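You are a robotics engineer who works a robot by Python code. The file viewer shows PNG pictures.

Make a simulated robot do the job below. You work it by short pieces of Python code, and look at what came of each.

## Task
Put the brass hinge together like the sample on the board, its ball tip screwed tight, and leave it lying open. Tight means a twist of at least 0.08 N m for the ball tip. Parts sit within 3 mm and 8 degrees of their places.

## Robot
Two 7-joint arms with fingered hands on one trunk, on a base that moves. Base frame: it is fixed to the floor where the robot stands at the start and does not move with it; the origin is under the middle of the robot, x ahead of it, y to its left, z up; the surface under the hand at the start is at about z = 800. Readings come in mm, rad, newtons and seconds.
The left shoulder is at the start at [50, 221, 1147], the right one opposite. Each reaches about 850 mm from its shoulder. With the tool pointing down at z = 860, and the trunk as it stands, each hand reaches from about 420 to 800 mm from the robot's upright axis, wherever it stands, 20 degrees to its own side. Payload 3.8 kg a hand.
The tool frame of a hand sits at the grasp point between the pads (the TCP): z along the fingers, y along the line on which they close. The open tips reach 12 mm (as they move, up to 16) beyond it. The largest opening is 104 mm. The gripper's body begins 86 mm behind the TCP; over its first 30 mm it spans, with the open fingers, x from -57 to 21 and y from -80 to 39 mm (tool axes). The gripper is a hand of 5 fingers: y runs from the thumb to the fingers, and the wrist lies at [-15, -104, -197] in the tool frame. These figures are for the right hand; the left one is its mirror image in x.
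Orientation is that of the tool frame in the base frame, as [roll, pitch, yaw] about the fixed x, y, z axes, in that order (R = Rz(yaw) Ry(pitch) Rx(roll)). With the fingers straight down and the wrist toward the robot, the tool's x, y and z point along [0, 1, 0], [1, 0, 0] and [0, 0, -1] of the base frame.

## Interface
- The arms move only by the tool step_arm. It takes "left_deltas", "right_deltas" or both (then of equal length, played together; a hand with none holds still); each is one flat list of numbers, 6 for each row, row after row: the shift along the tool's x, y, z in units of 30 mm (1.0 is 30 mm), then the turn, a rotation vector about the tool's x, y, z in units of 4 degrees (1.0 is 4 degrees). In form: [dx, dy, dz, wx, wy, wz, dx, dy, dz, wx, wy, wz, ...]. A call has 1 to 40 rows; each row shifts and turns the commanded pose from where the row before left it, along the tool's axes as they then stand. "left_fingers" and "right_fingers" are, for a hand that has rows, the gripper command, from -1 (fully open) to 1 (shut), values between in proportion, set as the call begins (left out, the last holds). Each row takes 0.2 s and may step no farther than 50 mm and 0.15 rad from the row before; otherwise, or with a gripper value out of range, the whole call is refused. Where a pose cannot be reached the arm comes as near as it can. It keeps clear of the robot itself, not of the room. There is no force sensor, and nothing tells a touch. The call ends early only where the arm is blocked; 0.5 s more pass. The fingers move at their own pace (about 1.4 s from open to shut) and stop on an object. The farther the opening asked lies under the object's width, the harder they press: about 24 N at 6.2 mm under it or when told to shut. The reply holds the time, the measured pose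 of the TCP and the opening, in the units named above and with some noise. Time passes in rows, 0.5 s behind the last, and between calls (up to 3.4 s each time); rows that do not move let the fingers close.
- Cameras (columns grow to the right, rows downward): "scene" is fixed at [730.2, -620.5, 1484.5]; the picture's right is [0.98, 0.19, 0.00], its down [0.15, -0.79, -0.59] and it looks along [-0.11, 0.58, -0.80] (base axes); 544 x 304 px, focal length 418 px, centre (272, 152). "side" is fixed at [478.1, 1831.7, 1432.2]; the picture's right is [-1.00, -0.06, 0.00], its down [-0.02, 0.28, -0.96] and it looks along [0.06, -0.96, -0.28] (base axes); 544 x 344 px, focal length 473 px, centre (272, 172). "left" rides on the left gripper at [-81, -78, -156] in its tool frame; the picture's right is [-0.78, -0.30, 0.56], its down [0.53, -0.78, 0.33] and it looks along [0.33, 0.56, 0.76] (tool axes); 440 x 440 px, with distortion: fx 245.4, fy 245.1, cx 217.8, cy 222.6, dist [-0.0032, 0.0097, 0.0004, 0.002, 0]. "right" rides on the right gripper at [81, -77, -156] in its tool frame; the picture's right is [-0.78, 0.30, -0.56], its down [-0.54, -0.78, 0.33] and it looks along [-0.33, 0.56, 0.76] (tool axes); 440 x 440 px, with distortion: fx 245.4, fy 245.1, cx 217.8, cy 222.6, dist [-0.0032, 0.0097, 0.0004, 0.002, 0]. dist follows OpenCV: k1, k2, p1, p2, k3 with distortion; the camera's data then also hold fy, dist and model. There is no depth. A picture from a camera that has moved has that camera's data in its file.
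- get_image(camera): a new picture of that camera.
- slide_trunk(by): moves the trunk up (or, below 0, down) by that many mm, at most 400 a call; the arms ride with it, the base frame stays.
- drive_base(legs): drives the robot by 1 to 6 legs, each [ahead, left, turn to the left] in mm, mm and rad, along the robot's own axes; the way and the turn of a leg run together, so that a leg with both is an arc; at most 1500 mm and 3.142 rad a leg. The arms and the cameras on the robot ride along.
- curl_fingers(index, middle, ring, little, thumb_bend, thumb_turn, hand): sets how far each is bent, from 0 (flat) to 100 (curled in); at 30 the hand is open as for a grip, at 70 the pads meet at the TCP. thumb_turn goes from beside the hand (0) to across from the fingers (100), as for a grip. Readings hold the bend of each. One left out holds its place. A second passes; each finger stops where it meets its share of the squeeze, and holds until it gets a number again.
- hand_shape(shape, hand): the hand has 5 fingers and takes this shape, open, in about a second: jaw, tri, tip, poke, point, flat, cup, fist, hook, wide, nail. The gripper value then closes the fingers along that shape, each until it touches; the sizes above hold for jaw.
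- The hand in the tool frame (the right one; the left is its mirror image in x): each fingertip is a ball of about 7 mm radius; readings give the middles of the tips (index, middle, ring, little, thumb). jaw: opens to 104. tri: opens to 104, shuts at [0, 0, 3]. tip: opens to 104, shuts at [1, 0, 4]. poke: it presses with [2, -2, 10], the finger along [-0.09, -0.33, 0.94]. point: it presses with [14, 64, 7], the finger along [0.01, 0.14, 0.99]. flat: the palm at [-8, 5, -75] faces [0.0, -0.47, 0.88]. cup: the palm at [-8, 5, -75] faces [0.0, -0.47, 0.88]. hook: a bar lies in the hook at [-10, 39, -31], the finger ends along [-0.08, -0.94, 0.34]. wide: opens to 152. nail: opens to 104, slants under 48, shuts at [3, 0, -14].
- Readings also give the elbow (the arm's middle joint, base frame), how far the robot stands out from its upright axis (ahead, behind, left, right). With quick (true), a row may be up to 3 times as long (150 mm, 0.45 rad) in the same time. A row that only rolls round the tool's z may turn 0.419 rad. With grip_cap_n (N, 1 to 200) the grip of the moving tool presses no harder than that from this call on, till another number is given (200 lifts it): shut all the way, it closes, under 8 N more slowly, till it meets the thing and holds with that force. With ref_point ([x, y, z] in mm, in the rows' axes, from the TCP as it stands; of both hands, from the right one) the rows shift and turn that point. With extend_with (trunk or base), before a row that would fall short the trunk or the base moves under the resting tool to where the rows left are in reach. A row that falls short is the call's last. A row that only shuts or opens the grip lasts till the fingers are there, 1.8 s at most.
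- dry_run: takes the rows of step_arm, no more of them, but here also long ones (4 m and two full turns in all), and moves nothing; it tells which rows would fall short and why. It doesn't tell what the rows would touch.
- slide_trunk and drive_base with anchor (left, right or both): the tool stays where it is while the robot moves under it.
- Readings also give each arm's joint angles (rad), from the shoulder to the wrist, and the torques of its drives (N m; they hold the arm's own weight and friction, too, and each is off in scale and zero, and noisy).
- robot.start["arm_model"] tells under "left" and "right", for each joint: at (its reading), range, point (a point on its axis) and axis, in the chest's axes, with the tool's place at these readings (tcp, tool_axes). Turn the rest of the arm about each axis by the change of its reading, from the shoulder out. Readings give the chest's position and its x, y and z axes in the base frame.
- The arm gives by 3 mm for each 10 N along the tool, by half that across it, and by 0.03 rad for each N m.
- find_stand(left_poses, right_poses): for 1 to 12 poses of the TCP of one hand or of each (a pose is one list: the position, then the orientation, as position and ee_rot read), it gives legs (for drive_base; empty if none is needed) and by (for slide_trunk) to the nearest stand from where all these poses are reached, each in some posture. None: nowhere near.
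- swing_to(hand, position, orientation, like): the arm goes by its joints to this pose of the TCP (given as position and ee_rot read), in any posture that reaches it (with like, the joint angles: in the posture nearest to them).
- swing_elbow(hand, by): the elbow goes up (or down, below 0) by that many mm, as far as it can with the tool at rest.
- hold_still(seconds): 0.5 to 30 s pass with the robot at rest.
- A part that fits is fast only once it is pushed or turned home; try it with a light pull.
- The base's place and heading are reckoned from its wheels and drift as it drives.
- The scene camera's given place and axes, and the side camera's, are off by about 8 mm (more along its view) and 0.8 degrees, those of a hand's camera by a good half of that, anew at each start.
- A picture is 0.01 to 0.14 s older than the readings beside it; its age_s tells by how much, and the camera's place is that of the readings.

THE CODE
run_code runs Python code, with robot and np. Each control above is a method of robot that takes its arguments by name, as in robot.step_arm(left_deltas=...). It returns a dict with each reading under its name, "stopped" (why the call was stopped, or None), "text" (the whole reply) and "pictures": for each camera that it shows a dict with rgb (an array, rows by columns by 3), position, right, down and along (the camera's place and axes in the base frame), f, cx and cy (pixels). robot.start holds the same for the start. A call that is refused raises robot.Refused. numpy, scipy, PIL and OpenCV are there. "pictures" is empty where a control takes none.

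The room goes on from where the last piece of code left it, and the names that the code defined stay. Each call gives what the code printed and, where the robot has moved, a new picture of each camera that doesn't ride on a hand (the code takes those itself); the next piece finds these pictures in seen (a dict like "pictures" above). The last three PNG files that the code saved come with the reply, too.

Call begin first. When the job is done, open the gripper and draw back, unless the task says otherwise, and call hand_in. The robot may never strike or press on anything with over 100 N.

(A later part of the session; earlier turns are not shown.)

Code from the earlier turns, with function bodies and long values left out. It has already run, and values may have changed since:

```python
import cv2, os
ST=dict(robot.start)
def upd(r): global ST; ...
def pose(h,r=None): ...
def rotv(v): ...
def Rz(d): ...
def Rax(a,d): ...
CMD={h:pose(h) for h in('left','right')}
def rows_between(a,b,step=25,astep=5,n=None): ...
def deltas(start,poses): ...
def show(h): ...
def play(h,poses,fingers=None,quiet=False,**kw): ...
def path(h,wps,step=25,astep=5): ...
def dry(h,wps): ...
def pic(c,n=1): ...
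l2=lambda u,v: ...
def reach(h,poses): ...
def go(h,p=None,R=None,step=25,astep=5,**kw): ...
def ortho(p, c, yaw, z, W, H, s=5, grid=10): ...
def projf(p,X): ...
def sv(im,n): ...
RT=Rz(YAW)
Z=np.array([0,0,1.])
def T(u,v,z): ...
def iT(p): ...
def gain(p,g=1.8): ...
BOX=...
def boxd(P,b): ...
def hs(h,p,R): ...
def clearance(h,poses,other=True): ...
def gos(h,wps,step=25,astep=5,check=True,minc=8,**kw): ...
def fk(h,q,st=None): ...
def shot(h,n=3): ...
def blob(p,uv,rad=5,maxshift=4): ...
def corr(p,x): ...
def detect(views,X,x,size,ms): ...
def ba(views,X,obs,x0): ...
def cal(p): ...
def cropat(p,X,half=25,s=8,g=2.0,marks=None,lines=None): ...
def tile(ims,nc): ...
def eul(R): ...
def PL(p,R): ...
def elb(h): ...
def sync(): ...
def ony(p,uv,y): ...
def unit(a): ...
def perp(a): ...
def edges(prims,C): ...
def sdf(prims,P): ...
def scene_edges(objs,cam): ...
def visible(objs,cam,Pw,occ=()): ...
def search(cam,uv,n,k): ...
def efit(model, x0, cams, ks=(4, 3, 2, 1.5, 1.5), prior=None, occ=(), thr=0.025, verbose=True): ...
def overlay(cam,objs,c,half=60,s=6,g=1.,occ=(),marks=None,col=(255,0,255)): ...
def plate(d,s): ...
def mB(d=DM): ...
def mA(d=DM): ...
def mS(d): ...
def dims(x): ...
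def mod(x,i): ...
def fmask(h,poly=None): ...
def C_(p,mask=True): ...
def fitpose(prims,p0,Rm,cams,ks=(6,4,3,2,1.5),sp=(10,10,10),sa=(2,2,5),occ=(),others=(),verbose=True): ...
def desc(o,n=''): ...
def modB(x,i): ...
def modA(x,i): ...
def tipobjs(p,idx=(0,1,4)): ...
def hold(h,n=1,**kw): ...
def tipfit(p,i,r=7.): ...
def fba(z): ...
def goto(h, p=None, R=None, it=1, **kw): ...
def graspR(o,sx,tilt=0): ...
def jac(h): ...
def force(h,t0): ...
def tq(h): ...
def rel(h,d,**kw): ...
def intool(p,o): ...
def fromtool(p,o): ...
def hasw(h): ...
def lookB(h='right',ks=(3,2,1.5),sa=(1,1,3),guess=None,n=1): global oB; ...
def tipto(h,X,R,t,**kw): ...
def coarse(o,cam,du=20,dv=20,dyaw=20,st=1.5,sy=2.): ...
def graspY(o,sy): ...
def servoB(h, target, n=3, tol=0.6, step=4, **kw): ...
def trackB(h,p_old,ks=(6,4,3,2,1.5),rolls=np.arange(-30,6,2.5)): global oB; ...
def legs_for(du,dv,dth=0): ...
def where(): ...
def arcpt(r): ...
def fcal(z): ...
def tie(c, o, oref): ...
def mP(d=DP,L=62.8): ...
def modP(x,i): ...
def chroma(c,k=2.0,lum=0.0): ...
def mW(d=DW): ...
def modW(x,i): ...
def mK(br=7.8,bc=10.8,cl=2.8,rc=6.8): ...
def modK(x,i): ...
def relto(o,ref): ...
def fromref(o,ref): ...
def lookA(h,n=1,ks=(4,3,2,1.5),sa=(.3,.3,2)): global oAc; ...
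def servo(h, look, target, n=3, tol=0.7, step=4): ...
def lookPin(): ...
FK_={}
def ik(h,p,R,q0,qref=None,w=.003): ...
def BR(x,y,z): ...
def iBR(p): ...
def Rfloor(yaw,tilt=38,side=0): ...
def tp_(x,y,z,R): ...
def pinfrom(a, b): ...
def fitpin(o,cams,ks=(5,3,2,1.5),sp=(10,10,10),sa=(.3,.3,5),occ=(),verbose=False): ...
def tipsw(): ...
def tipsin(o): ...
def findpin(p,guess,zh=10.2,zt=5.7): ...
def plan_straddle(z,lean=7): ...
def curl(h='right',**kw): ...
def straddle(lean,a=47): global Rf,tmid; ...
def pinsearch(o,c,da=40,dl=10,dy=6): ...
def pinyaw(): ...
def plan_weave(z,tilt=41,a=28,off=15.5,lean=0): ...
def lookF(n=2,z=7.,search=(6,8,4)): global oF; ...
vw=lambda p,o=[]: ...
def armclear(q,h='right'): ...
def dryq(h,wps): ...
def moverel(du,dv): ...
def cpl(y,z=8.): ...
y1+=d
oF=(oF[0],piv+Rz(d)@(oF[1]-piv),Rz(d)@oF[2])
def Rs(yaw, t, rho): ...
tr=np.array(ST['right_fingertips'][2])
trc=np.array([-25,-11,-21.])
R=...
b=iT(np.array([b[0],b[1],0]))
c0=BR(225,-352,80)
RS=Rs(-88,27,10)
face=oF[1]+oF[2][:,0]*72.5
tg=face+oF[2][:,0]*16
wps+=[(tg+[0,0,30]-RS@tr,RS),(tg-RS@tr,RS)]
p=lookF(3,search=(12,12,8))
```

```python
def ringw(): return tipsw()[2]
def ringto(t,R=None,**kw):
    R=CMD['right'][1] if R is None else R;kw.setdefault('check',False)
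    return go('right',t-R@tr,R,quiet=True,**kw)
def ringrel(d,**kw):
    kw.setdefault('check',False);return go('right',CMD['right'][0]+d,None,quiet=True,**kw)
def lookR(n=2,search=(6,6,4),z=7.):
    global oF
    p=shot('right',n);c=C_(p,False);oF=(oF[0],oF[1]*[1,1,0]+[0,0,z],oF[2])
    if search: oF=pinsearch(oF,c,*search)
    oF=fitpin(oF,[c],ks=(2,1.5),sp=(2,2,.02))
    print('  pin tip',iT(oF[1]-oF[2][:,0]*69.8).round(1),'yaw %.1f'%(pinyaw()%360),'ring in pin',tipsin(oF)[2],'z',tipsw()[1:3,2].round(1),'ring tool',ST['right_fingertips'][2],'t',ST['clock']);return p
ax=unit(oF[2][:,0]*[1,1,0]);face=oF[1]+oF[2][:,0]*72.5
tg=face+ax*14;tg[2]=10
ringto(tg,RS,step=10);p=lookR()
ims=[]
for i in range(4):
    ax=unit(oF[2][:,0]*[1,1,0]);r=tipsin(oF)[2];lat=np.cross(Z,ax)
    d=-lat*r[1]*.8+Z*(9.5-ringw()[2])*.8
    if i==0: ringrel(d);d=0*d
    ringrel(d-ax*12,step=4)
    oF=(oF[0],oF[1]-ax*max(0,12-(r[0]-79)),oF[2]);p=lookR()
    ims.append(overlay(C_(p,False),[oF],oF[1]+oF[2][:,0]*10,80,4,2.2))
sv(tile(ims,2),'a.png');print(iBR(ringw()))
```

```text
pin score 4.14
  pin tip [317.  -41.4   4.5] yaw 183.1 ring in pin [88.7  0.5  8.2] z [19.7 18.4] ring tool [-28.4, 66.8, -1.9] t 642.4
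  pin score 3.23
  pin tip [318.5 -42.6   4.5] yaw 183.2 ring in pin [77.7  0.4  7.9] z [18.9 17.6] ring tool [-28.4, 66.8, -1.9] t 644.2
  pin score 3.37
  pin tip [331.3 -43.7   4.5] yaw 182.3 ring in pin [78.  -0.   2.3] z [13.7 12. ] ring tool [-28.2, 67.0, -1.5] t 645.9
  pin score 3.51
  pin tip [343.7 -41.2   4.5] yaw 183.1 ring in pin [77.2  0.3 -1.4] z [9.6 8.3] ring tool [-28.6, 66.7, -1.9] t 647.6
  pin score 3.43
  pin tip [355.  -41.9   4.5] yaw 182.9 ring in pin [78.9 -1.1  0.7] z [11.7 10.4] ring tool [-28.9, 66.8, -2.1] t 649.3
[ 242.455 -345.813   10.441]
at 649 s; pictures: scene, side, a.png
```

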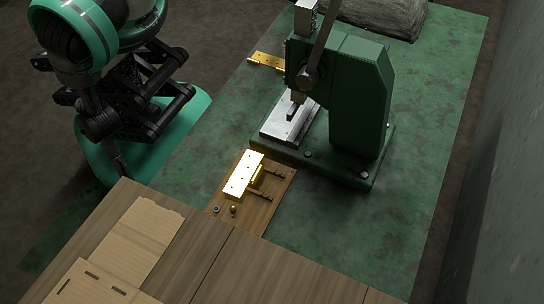

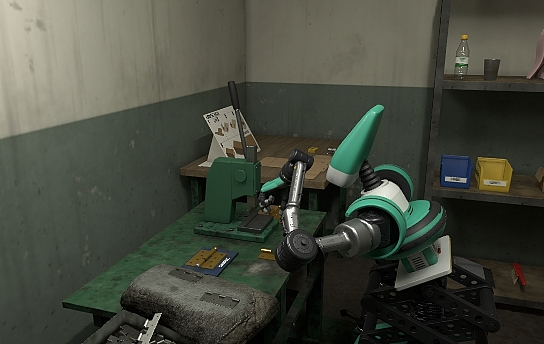

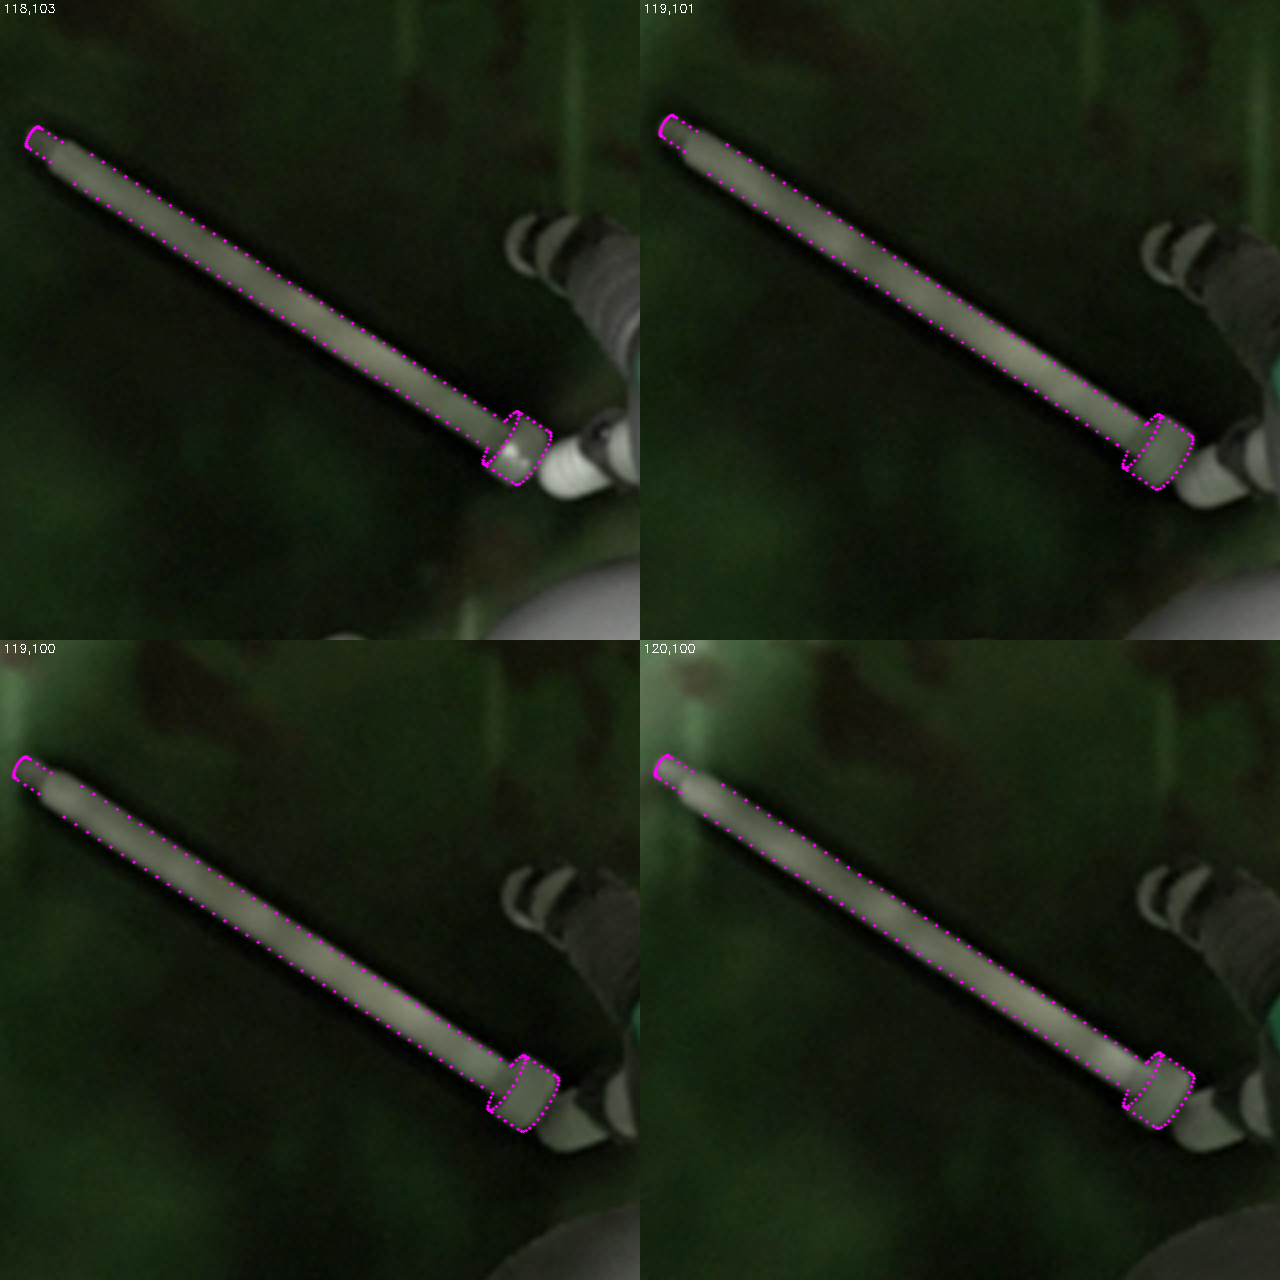

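```python
show('right')
ax=unit(oF[2][:,0]*[1,1,0]);r=tipsin(oF)[2];lat=np.cross(Z,ax)
ringrel(-lat*r[1]*.8-ax*12,step=4);oF=(oF[0],oF[1]-ax*12,oF[2]);p=lookR()
ringrel(ax*8,step=4);ringrel(Z*35,step=12)
b=ST['robot x, y, heading'];b=iT(np.array([b[0],b[1],0]))
moverel(22-b[0],292-b[1])
ax=unit(oF[2][:,0]*[1,1,0]);face=oF[1]+oF[2][:,0]*72.5
tg=face+ax*14;tg[2]=45;print(iBR(tg))
ringto(tg,RS,check=True);tg[2]=24;ringto(tg,RS,check=True,step=8);show('right')
p=lookR(3,search=(12,12,6))
sv(tile([overlay(C_(p,False),[oF],oF[1],90,5,2.2),cv2.resize(gain(p,2.2)['rgb'],None,fx=2,fy=2,interpolation=cv2.INTER_CUBIC)],2),'a.png')
```

```text
right pos [223.3 -46.3  43.3] err [-0.779 -0.353 14.773] aerr [-0.219 -0.036  0.244] w 92.2 q [ 0.365  0.03   0.274  0.517 -0.311 -0.145  1.588] t 649.3
  pin score 3.49
  pin tip [367.2 -39.9   4.5] yaw 183.3 ring in pin [78.9 -0.  -0.1] z [10.9  9.7] ring tool [-28.9, 66.8, -2.1] t 651.0
base [ 20.3 292.7   0. ] -15.18
[ 192.056 -341.066   45.   ]
Traceback (most recent call last):
  File "code96", line 5, in ringto
    return go('right',t-R@tr,R,quiet=True,**kw)
  File "code9", line 13, in go
    def go(h,p=None,R=None,step=25,astep=5,**kw): return gos(h,[(p,R)],step,astep,**kw)
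                                                         ~~~^^^^^^^^^^^^^^^^^^^^^^^^^^^
  File "code13", line 31, in gos
    reach(h,ps)
    ~~~~~^^^^^^
  File "code9", line 8, in reach
    raise Exception('not in reach: '+r['text'][:700])
Exception: not in reach: right hand would fall short: row 1, 2, 3 (row 1: the arm would meet the robot's body; short by 6.0 mm and 0.0 rad; no clear posture reaches the last pose from here; with extend_with the robot looks for a place from which the rows are in reach)
right fingertips at the last pose, as now bent (base frame): [[225.0, -149.0, 39.0], [203.0, -150.0, 25.0], [196.0, -105.0, 25.0], [181.0, -62.0, 114.0], [240.0, -45.0, 60.0]]
at 655 s; pictures: scene, side
```

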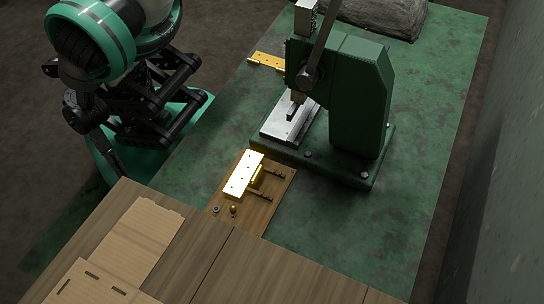

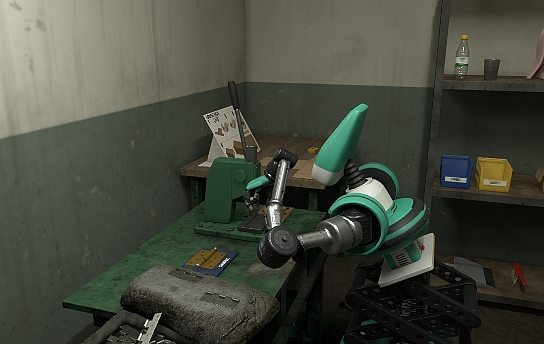

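```python
show('right')
moverel(-6,10)
tg[2]=45;print(iBR(tg))
ringto(tg,RS,check=True);show('right');tg[2]=24;r=ringto(tg,RS,check=True,step=8);show('right');print(r['text'][:300])
p=lookR(3,search=(12,12,6))
sv(tile([overlay(C_(p,False),[oF],oF[1],90,5,2.2),cv2.resize(gain(p,2.2)['rgb'],None,fx=2,fy=2,interpolation=cv2.INTER_CUBIC)],2),'a.png')
```

```text
right pos [230.7 -49.7  78.1] err [ 3.287 -1.399 -0.03 ] aerr [-0.219 -0.036  0.244] w 92.2 q [ 0.044  0.023  0.164  0.97  -0.175 -0.288  1.583] t 655.0
base [ 15.6 303.9   0. ] -15.07
[ 196.134 -352.595   45.   ]
right pos [228.  -48.2  77.6] err [ 0.587  0.101 -0.53 ] aerr [-0.219 -0.036  0.244] w 92.2 q [ 0.059  0.054  0.147  0.944 -0.134 -0.281  1.574] t 656.8
right pos [227.7 -47.7  56.9] err [ 0.287  0.601 -0.23 ] aerr [-0.164 -0.048 -0.204] w 92.2 q [ 0.168  0.044  0.188  0.744 -0.183 -0.185  1.58 ] t 658.1
clock: 658.1
left_position: [608.4, 312.7, 866.4]
left_ee_rot: [3.139, 0.002, 1.136]
left_width: 37.5
left_shape: tri
left_bend: [56.0, 56.0, 95.0, 96.0, 55.0, 100.0]
left_fingertips: [[-9.3, 25.1, 3.3], [8.0, 25.7, 3.7], [25.2, -7.4, -54.4], [35.7, -8.4, -61.2], [0.3, -26.2, 3.0]]
left_joint angles
  pin score 4.14
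  pin tip [368.4 -39.    4.5] yaw 183.2 ring in pin [88.1  1.3 13.6] z [25.2 23.7] ring tool [-28.3, 67.4, -2.0] t 658.6
at 659 s; pictures: scene, side, a.png
```

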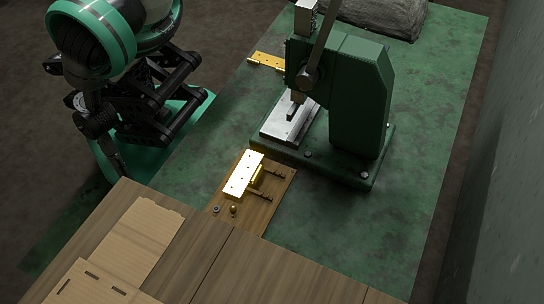

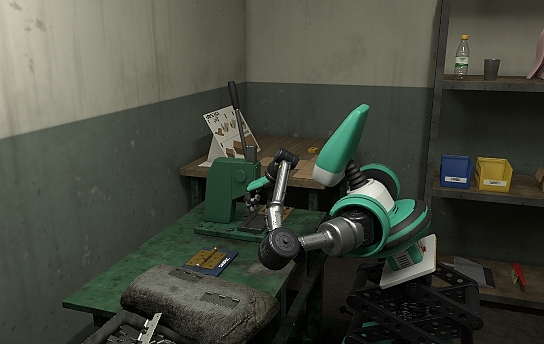

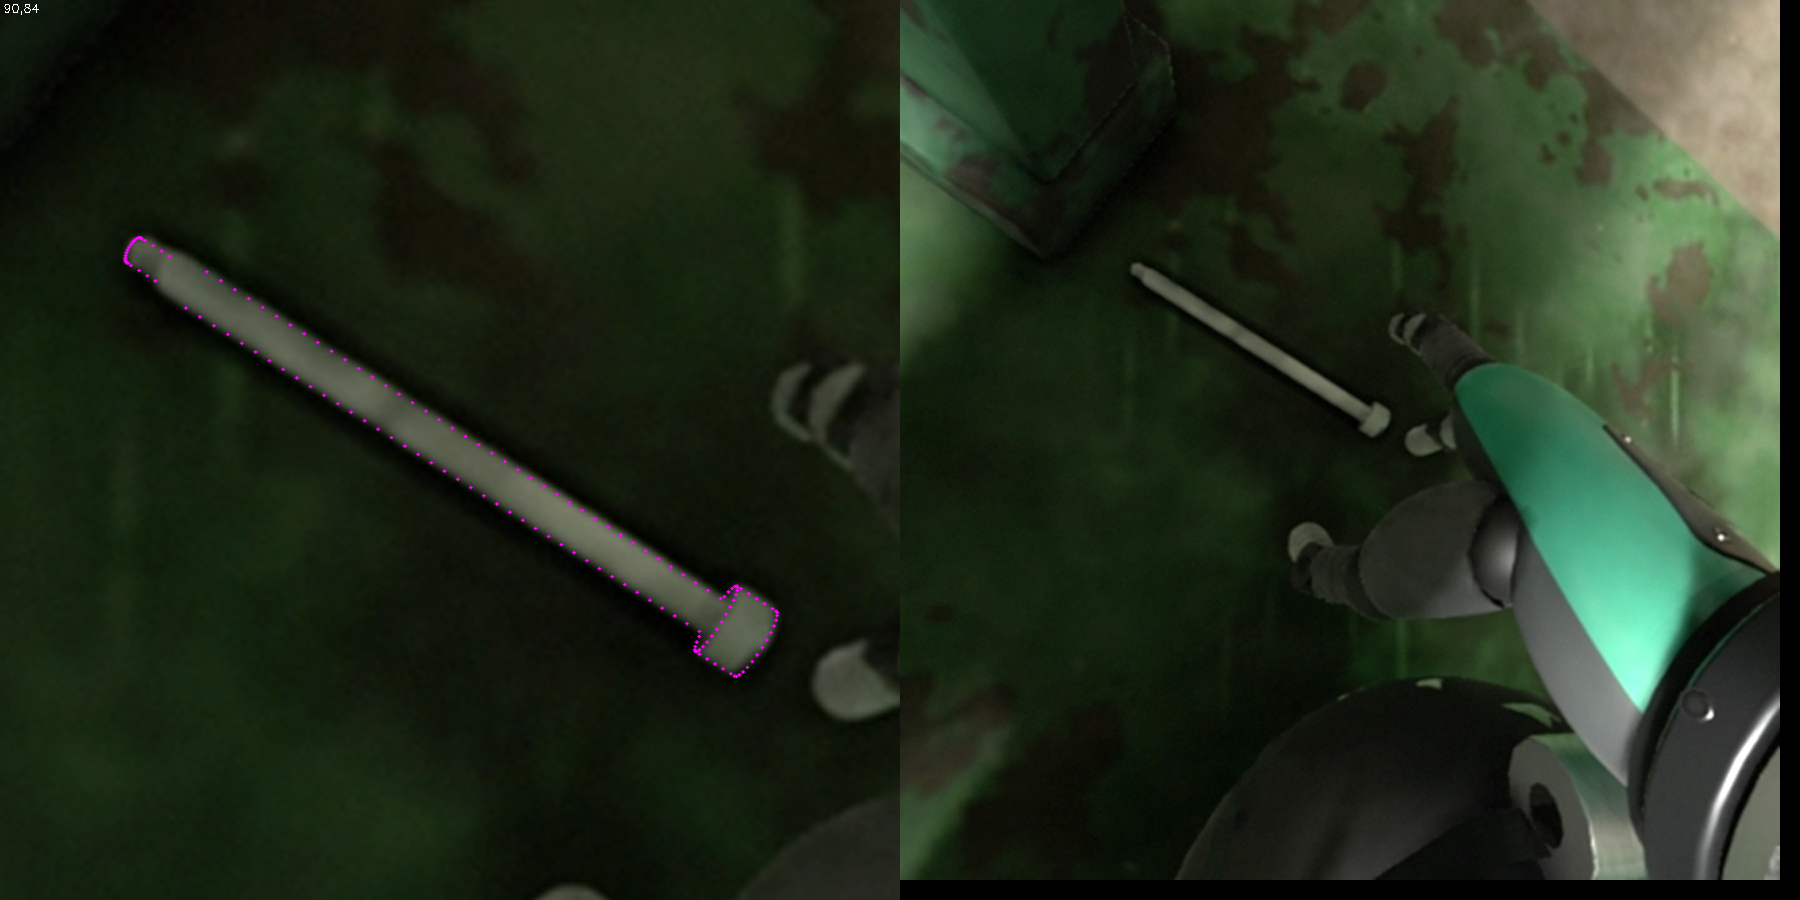

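```python
def pushstep(s,z=9.8,gl=.8):
    global oF
    ax=unit(oF[2][:,0]*[1,1,0]);r=tipsin(oF)[2];lat=np.cross(Z,ax)
    d=-lat*r[1]*gl+Z*(z-ringw()[2])*.7
    rr=ringrel(d-ax*s,step=4)
    if 'short' in rr['text']: print(rr['text'][-400:])
    oF=(oF[0],oF[1]-ax*max(0,s-max(0,r[0]-79)),oF[2]);p=lookR();print('   err',iT(pose('right')[0]-CMD['right'][0]).round(1),ST['right_joint angles']);return p
ringrel(-Z*13,step=4);show('right')
ims=[]
for s in(0,14,12,10):
    p=pushstep(s);ims.append(overlay(C_(p,False),[oF],oF[1]-oF[2][:,0]*10,100,3,2.2))
sv(tile(ims,2),'a.png');print(iBR(ringw()))
```

```text
right pos [228.7 -49.5  43.1] err [ 1.287 -1.199 -1.03 ] aerr [-0.164 -0.048 -0.204] w 92.2 q [ 0.276  0.042  0.253  0.546 -0.248 -0.091  1.573] t 659.7
  pin score 4.3
  pin tip [368.6 -39.3   4.5] yaw 183.3 ring in pin [87.7  0.2  0.8] z [12.4 10.9] ring tool [-28.3, 67.4, -2.0] t 660.9
   err [ 0.3 -1.1  0.1] [0.271, 0.033, 0.264, 0.559, -0.257, -0.096, 1.571]
  pin score 3.76
  pin tip [371.8 -39.8   4.5] yaw 183.5 ring in pin [78.6 -2.1  0.1] z [11.5  9.9] ring tool [-29.1, 67.1, -1.8] t 662.5
   err [-0.6 -0.6 -0.1] [0.307, 0.03, 0.284, 0.531, -0.276, -0.103, 1.562]
  pin score 3.48
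  pin tip [385.5 -39.2   4.6] yaw 183.2 ring in pin [80.2  0.3 -0.2] z [11.1  9.6] ring tool [-29.1, 67.1, -1.8] t 664.4
   err [-0.5 -0.9 -0.2] [0.33, 0.031, 0.279, 0.527, -0.269, -0.122, 1.557]
  pin score 3.38
  pin tip [395.4 -39.1   4.5] yaw 183.3 ring in pin [79.8 -3.5  0.8] z [12.3 10.6] ring tool [-29.1, 67.1, -1.8] t 665.9
   err [-0.5  2.   0.6] [0.351, 0.026, 0.29, 0.522, -0.281, -0.136, 1.555]
[ 230.79  -347.848   10.633]
at 666 s; pictures: scene, side, a.png
```

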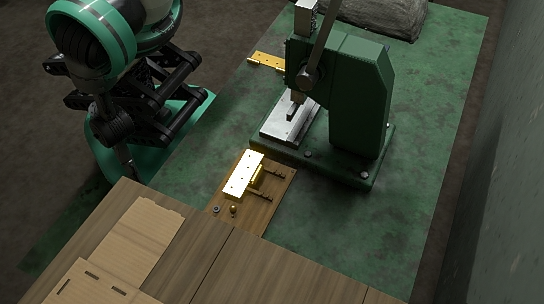

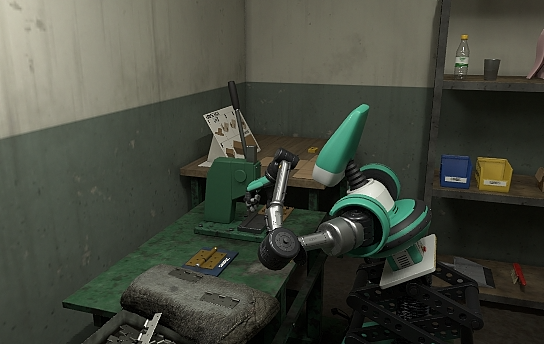

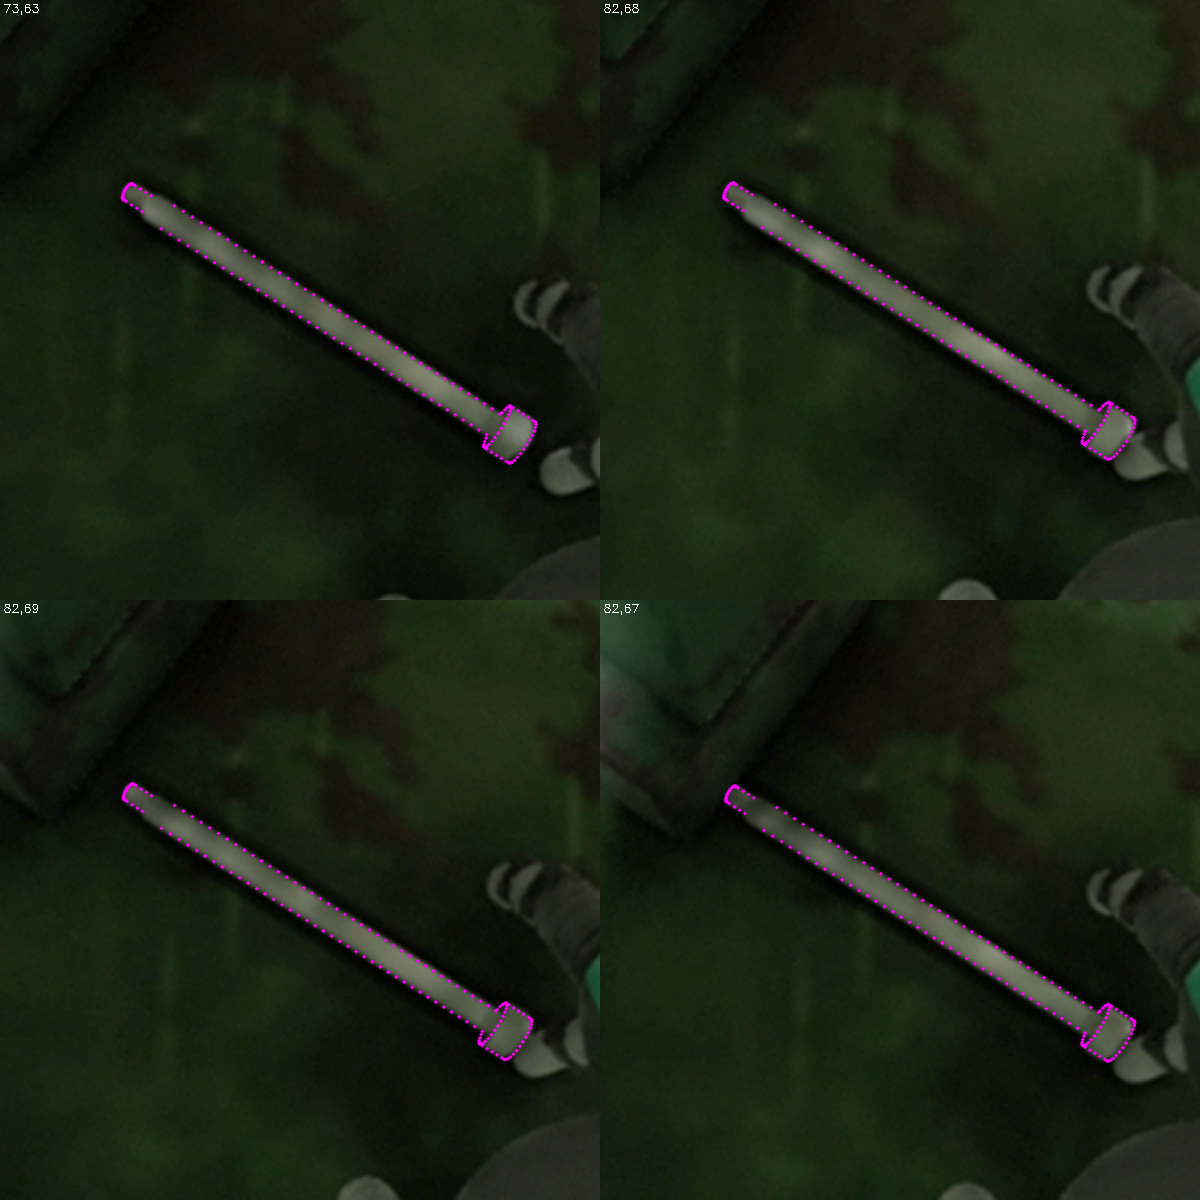

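```python
ax=unit(oF[2][:,0]*[1,1,0]);lat=np.cross(Z,ax)
ringrel(ax*3,step=4);ringrel(lat*1.5,step=4);p=lookR();print('   err',iT(pose('right')[0]-CMD['right'][0]).round(1))
t0=np.array(ST['right_joint torques'])
ims=[]
for s in(4,3,2,2,2):
    ringrel(-ax*s,step=2);p=lookR(search=(4,3,2));print('   err',iT(pose('right')[0]-CMD['right'][0]).round(1),'ring',iT(ringw()).round(1),'F',force('right',t0).round(1));ims.append(overlay(C_(p,False),[oF],oF[1]-oF[2][:,0]*0,90,3,2.2))
sv(tile(ims,3),'a.png')
```

```text
pin score 3.71
  pin tip [395.6 -38.2   4.5] yaw 183.4 ring in pin [82.5  0.3  0.1] z [11.7 10.1] ring tool [-29.1, 67.1, -1.8] t 667.3
   err [0.3 0.4 0.1]
  pin score 3.37
  pin tip [397.3 -38.4   4.5] yaw 183.1 ring in pin [81.2  1.2  0.1] z [11.6 10. ] ring tool [-29.1, 67.1, -1.8] t 668.5
   err [-0.8 -0.2 -0. ] ring [246.6 -47.8  10. ] F [-1.2  0.8  4. ]
  pin score 3.42
  pin tip [396.6 -39.1   4.5] yaw 183.7 ring in pin [78.5 -1.4  0.5] z [12.1 10.3] ring tool [-28.4, 68.0, -1.8] t 669.9
   err [-2.1  0.9  0.5] ring [248.7 -47.2  10.3] F [-3.6  0.1  1.2]
  pin score 3.37
  pin tip [396.1 -40.    4.5] yaw 183.6 ring in pin [77.4 -1.1  0.3] z [11.2 10.1] ring tool [-28.2, 67.5, -2.0] t 671.1
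   err [-3.1 -0.8 -0. ] ring [249.2 -48.2  10.1] F [-5.9 -0.1 -0.4]
  pin score 2.19
  pin tip [395.5 -37.7   4.5] yaw 181.9 ring in pin [76.7  0.5 -1. ] z [10.4  8.8] ring tool [-27.0, 64.5, 0.4] t 672.5
   err [-6.1  0.5 -0.9] ring [249.1 -42.9   8.8] F [-9.6 -0.2  4.8]
  pin score 0.77
  pin tip [397.5 -41.1   4.5] yaw 182.0 ring in pin [78.9  6.   0.2] z [ 9.7 10. ] ring tool [-28.7, 72.0, -5.9] t 674.2
   err [-6.1  0.5 -1.5] ring [249.2 -52.3  10. ] F [-10.   -0.7   7. ]
at 674 s; pictures: scene, side, a.png
```

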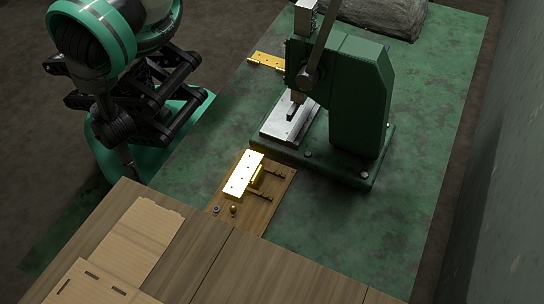

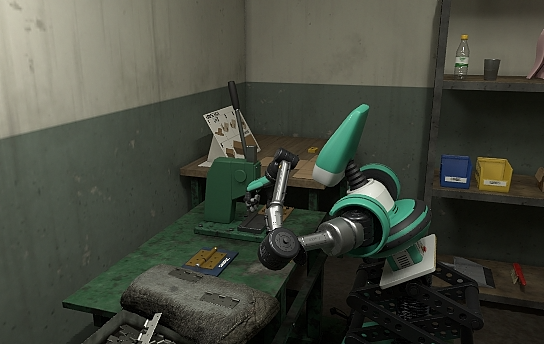

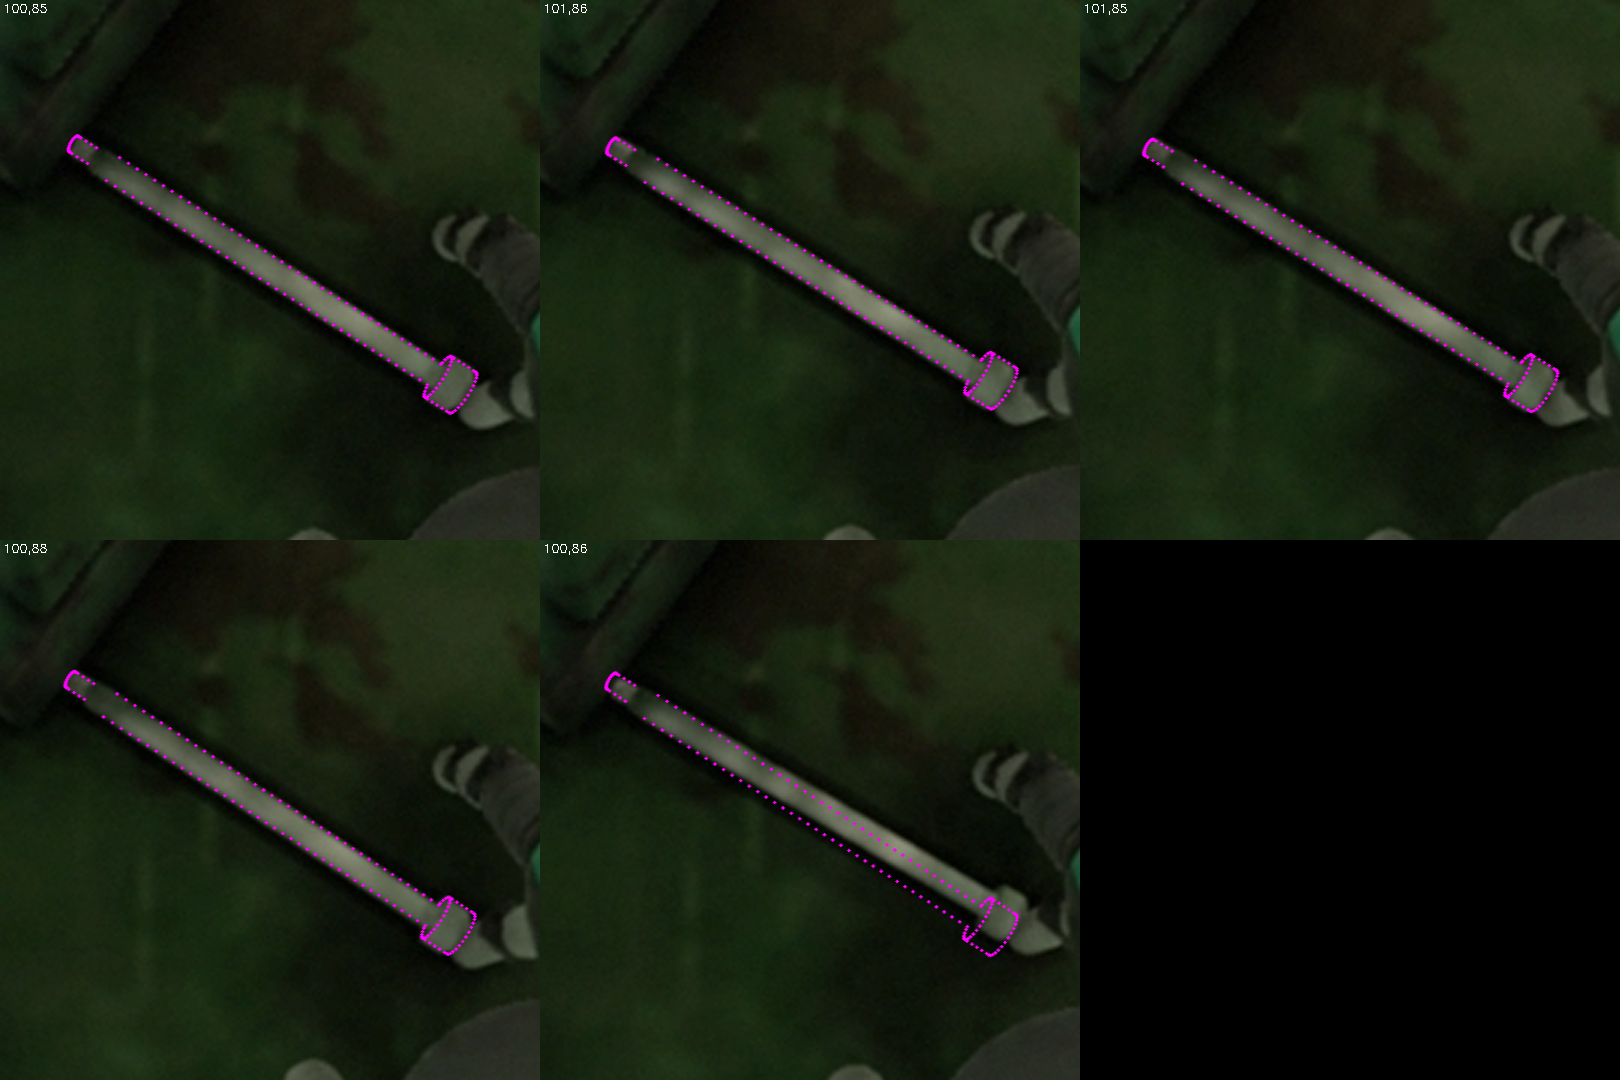

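```python
Cn=T(397,-39,3.5)
def rtool(): return np.array(ST['right_fingertips'][2])
def sdir(phi,psi): return RT@np.array([-np.cos(np.radians(phi))*np.cos(np.radians(psi)),-np.cos(np.radians(phi))*np.sin(np.radians(psi)),np.sin(np.radians(phi))])
def sstate():
    d=iT(ringw()-Cn);L=np.linalg.norm(d);e=(pose('right')[0]-CMD['right'][0])@unit(ringw()-Cn)
    return L,np.degrees(np.arcsin(d[2]/L)),np.degrees(np.arctan2(-d[1],-d[0])),e
def spin():
    x=unit(ringw()-Cn);y=unit(np.cross(Z,x));return (mP(),Cn+x*69.8,np.array([x,y,np.cross(x,y)]).T)
def sshow(n=''):
    L,ph,ps_,e=sstate();print(n,'L %.1f phi %.1f psi %.1f e %.1f'%(L,ph,ps_,e),'ring z %.1f'%ringw()[2],rtool(),ST['right_bend'][2],'t',ST['clock'])
def sview(n=1):
    p=pic('right',n);p['tp'],p['tR']=pose('right');p['h']='right';p['tips']=np.array(ST['right_fingertips']);o=spin()
    return overlay(C_(p,False),[o],o[1]+o[2][:,0]*15,85,3,2.2)
sshow()
ringrel(unit(ringw()-Cn)*2.3,step=2);sshow()
ims=[sview()]
Lc=np.linalg.norm(CMD['right'][0]+CMD['right'][1]@tr-Cn);print(Lc)
L,ph,ps_,e=sstate()
for k in range(4):
    ph+=2.5
    R=CMD['right'][1];go('right',Cn+Lc*sdir(ph,3.5)-R@tr,R,step=2.2,check=False,quiet=True);sshow();ims.append(sview())
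    L,_,_,e=sstate()
    if L<144: print('lost');break
    Lc+=np.clip((e-3.6)*.5,-1,1)
sv(tile(ims,3),'a.png')
```

```text
L 148.6 phi 2.5 psi 5.2 e 6.0 ring z 10.0 [-28.7  72.   -5.9] 22.0 t 674.2
 L 146.8 phi 2.5 psi 0.8 e 5.2 ring z 10.0 [-26.1  61.6   0.2] 29.0 t 675.1
142.42384390162445
 L 148.6 phi 4.9 psi 3.0 e 4.5 ring z 16.2 [-29.   66.8  -1.4] 24.0 t 676.2
 L 147.8 phi 6.7 psi 3.1 e 3.3 ring z 20.7 [-29.   66.8  -1.4] 24.0 t 677.0
 L 147.4 phi 9.1 psi 3.3 e 2.9 ring z 26.9 [-29.   66.8  -1.4] 24.0 t 678.0
 L 149.6 phi 11.3 psi 3.3 e 4.2 ring z 32.7 [-30.3  66.8  -0.9] 24.0 t 679.0
at 679 s; pictures: scene, side, a.png
```

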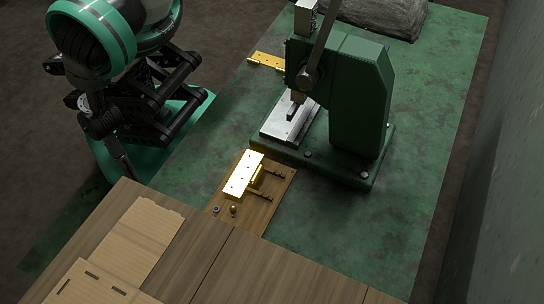

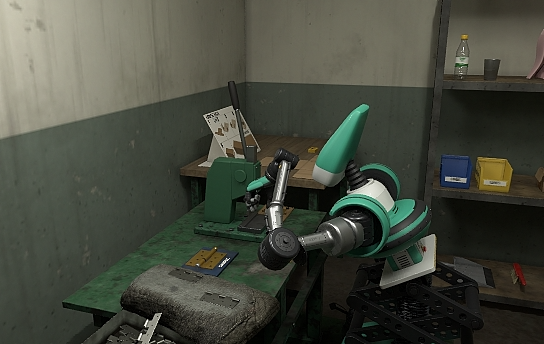

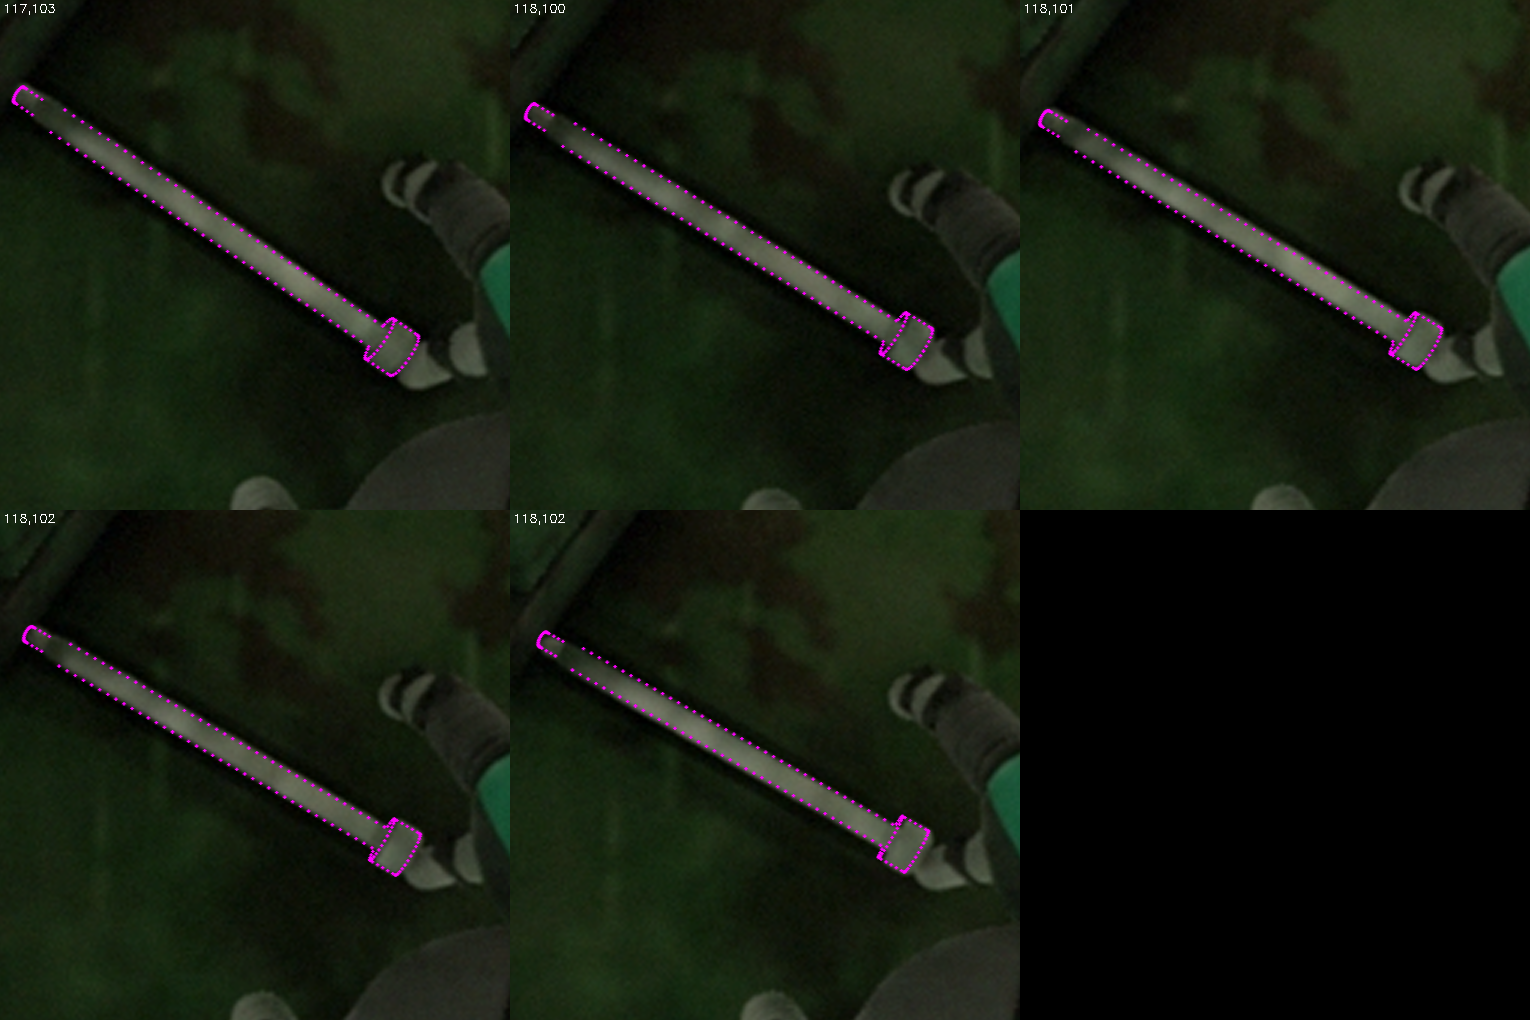

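```python
BOX['leg']=([401,-110,0],[460,-39,660])
FKb=sorted(FK_)
def ringnom(b): return np.array([np.interp(b,FKb,[FK_[k][2][i] for k in FKb]) for i in range(3)])
SS=dict(ph=ph,psi=3.5,t=27,rho=10,yaw=-88)
rt=tr.copy()
def spose(rt_=None,dL=0,**kw):
    s={**SS,**kw};R=Rs(s['yaw'],s['t'],s['rho']);return (Cn+(Lc+dL)*sdir(s['ph'],s['psi'])-R@(rt if rt_ is None else rt_),R)
def smove(et=3.9,fb=True,**kw):
    global Lc
    SS.update(kw);ps=spose();c=clearance('right',[ps])
    if c[0]<3 and c[1]!='floor': raise Exception(str(c))
    go('right',*ps,step=3,astep=1.5,check=False,quiet=True);sshow('  ')
    L,_,_,e=sstate()
    if L<143.5: raise Exception('lost')
    if fb: Lc+=np.clip((e-et)*.5,-1,1)
print(clearance('right',[spose(np.array([-25,-11,-21.]),ph=26,t=12,rho=0)]),dryq('right',[spose(np.array([-26.5,7.7,.8]),ph=21,t=20,rho=2),spose(np.array([-25,-11,-21.]),ph=26,t=12,rho=0)]))
ims=[]
for f in np.linspace(0,1,5)[1:]:
    smove(ph=12.5+f*9,t=27-f*7,rho=10-f*8);ims.append(sview())
sv(tile(ims,2),'a.png');print(Lc)
```

```text
(np.float64(12.3), 'leg', 'sphere', 1, 'row', 0) ('2', 'row 2: the arm is stretched; short by 3.0 mm and 0.017 rad')
   L 149.7 phi 14.1 psi 2.8 e 4.2 ring z 40.0 [-30.3  66.8  -0.9] 24.0 t 679.7
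   L 147.6 phi 16.2 psi 3.4 e 4.0 ring z 44.6 [-28.4  67.   -0.8] 24.0 t 680.6
   L 148.1 phi 18.8 psi 3.6 e 4.6 ring z 51.1 [-28.4  67.   -0.8] 24.0 t 681.4
   L 147.7 phi 21.1 psi 3.7 e 3.5 ring z 56.6 [-28.4  67.   -0.8] 24.0 t 682.1
142.9798231227684
at 682 s; pictures: scene, side, a.png
```

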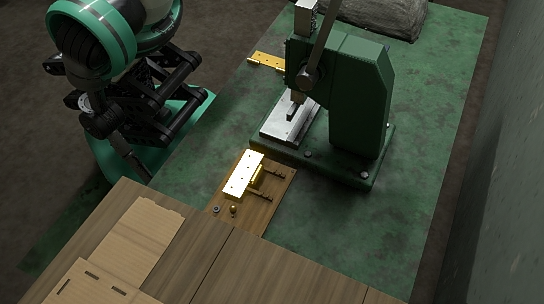

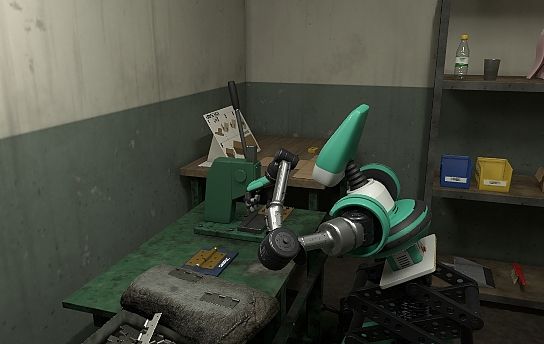

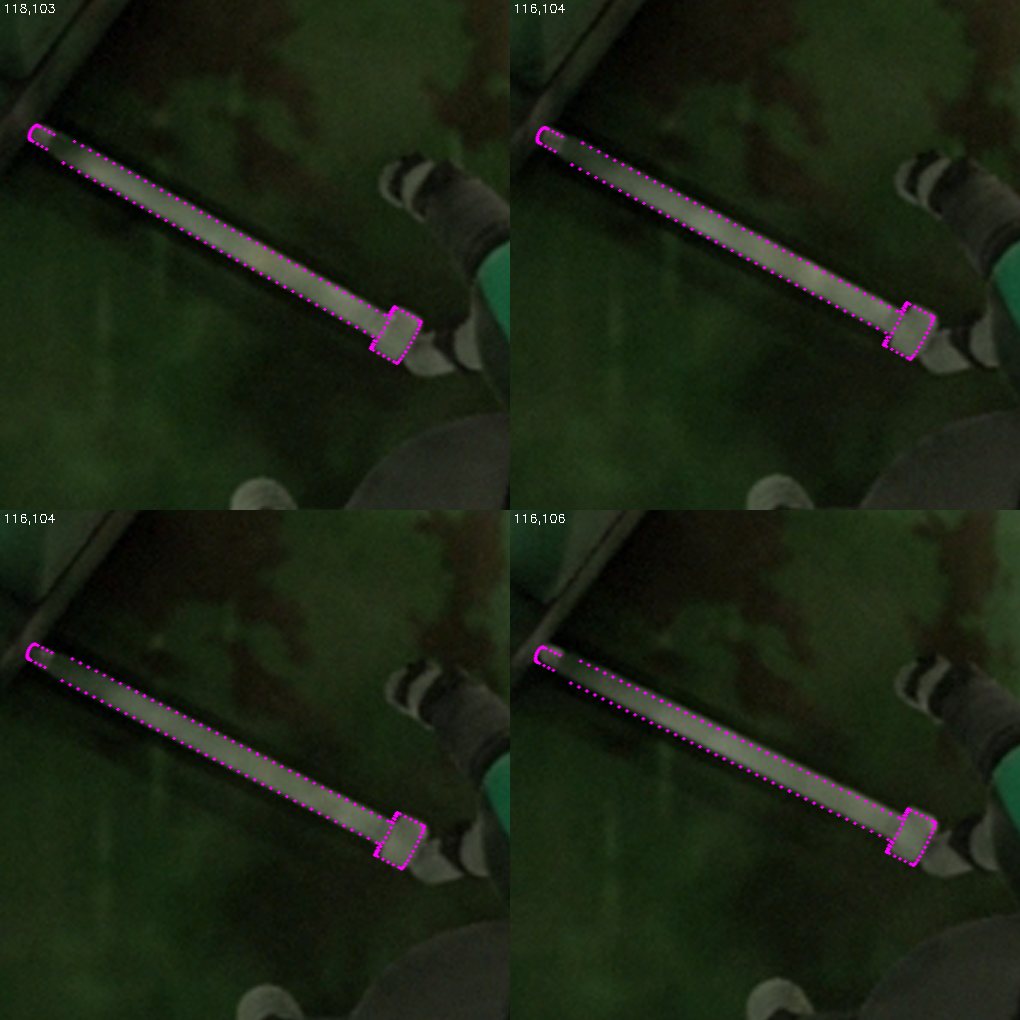

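```python
def rstep(b,extra={},**kw):
    global rt
    new=ringnom(b);a=CMD['right'][1].T@unit(ringw()-Cn)
    dl=(new-rt)@a   # change of the strut length if the hand stood still
    if abs(dl)>1.2: go('right',*spose(dL=-dl/2),step=3,check=False,quiet=True)
    upd(robot.curl_fingers(hand='right',ring=b,**extra));sshow('curl %d dl %.1f'%(b,dl))
    m=rtool();rt=np.array([new[0],m[1],m[2]])
    smove(**kw)
print(clearance('right',[spose(np.array([-25,-11,-21.]),ph=28,t=16,rho=0,psi=-8,yaw=-100)]),dryq('right',[spose(np.array([-26.5,7.7,.8]),ph=24,t=18,rho=0,psi=-8,yaw=-100),spose(np.array([-25,-11,-21.]),ph=28,t=16,rho=0,psi=-8,yaw=-100)]))
ims=[]
for b,psi,ph_ in[(31,1,21.5),(38,-1.5,22),(45,-4,22.5)]:
    rstep(b,extra=dict(index=20,middle=20) if b==38 else {},psi=psi,yaw=-92+psi,ph=ph_);ims.append(sview())
sv(tile(ims,3),'a.png');print(Lc,ST['right_fingertips'])
```

```text
(np.float64(2.1), 'leg', 'sphere', 1, 'row', 0) ok
curl 31 dl -0.9 L 148.8 phi 21.2 psi -1.1 e 3.8 ring z 57.4 [-29.1  56.2   2.6] 32.0 t 683.4
   L 148.1 phi 20.6 psi 1.0 e 2.5 ring z 55.6 [-29.1  56.2   2.6] 31.0 t 684.4
curl 38 dl 1.9 L 148.5 phi 21.6 psi 0.6 e 3.3 ring z 58.2 [-29.4  54.8   0.4] 33.0 t 686.2
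   L 148.8 phi 21.0 psi -1.3 e 4.3 ring z 56.8 [-29.4  54.8   0.4] 33.0 t 687.0
curl 45 dl 1.2 L 147.9 phi 23.0 psi -8.9 e 2.7 ring z 61.3 [-28.4  36.3   1.9] 46.0 t 688.8
   L 149.3 phi 22.0 psi -4.3 e 4.3 ring z 59.3 [-29.4  34.4   1.6] 49.0 t 690.2
142.6776635766331 [[8.1, 71.7, -3.9], [-10.6, 76.2, 1.3], [-29.4, 34.4, 1.6], [-36.3, -10.5, -67.5], [6.4, -11.2, 3.5]]
at 690 s; pictures: scene, side, a.png
```

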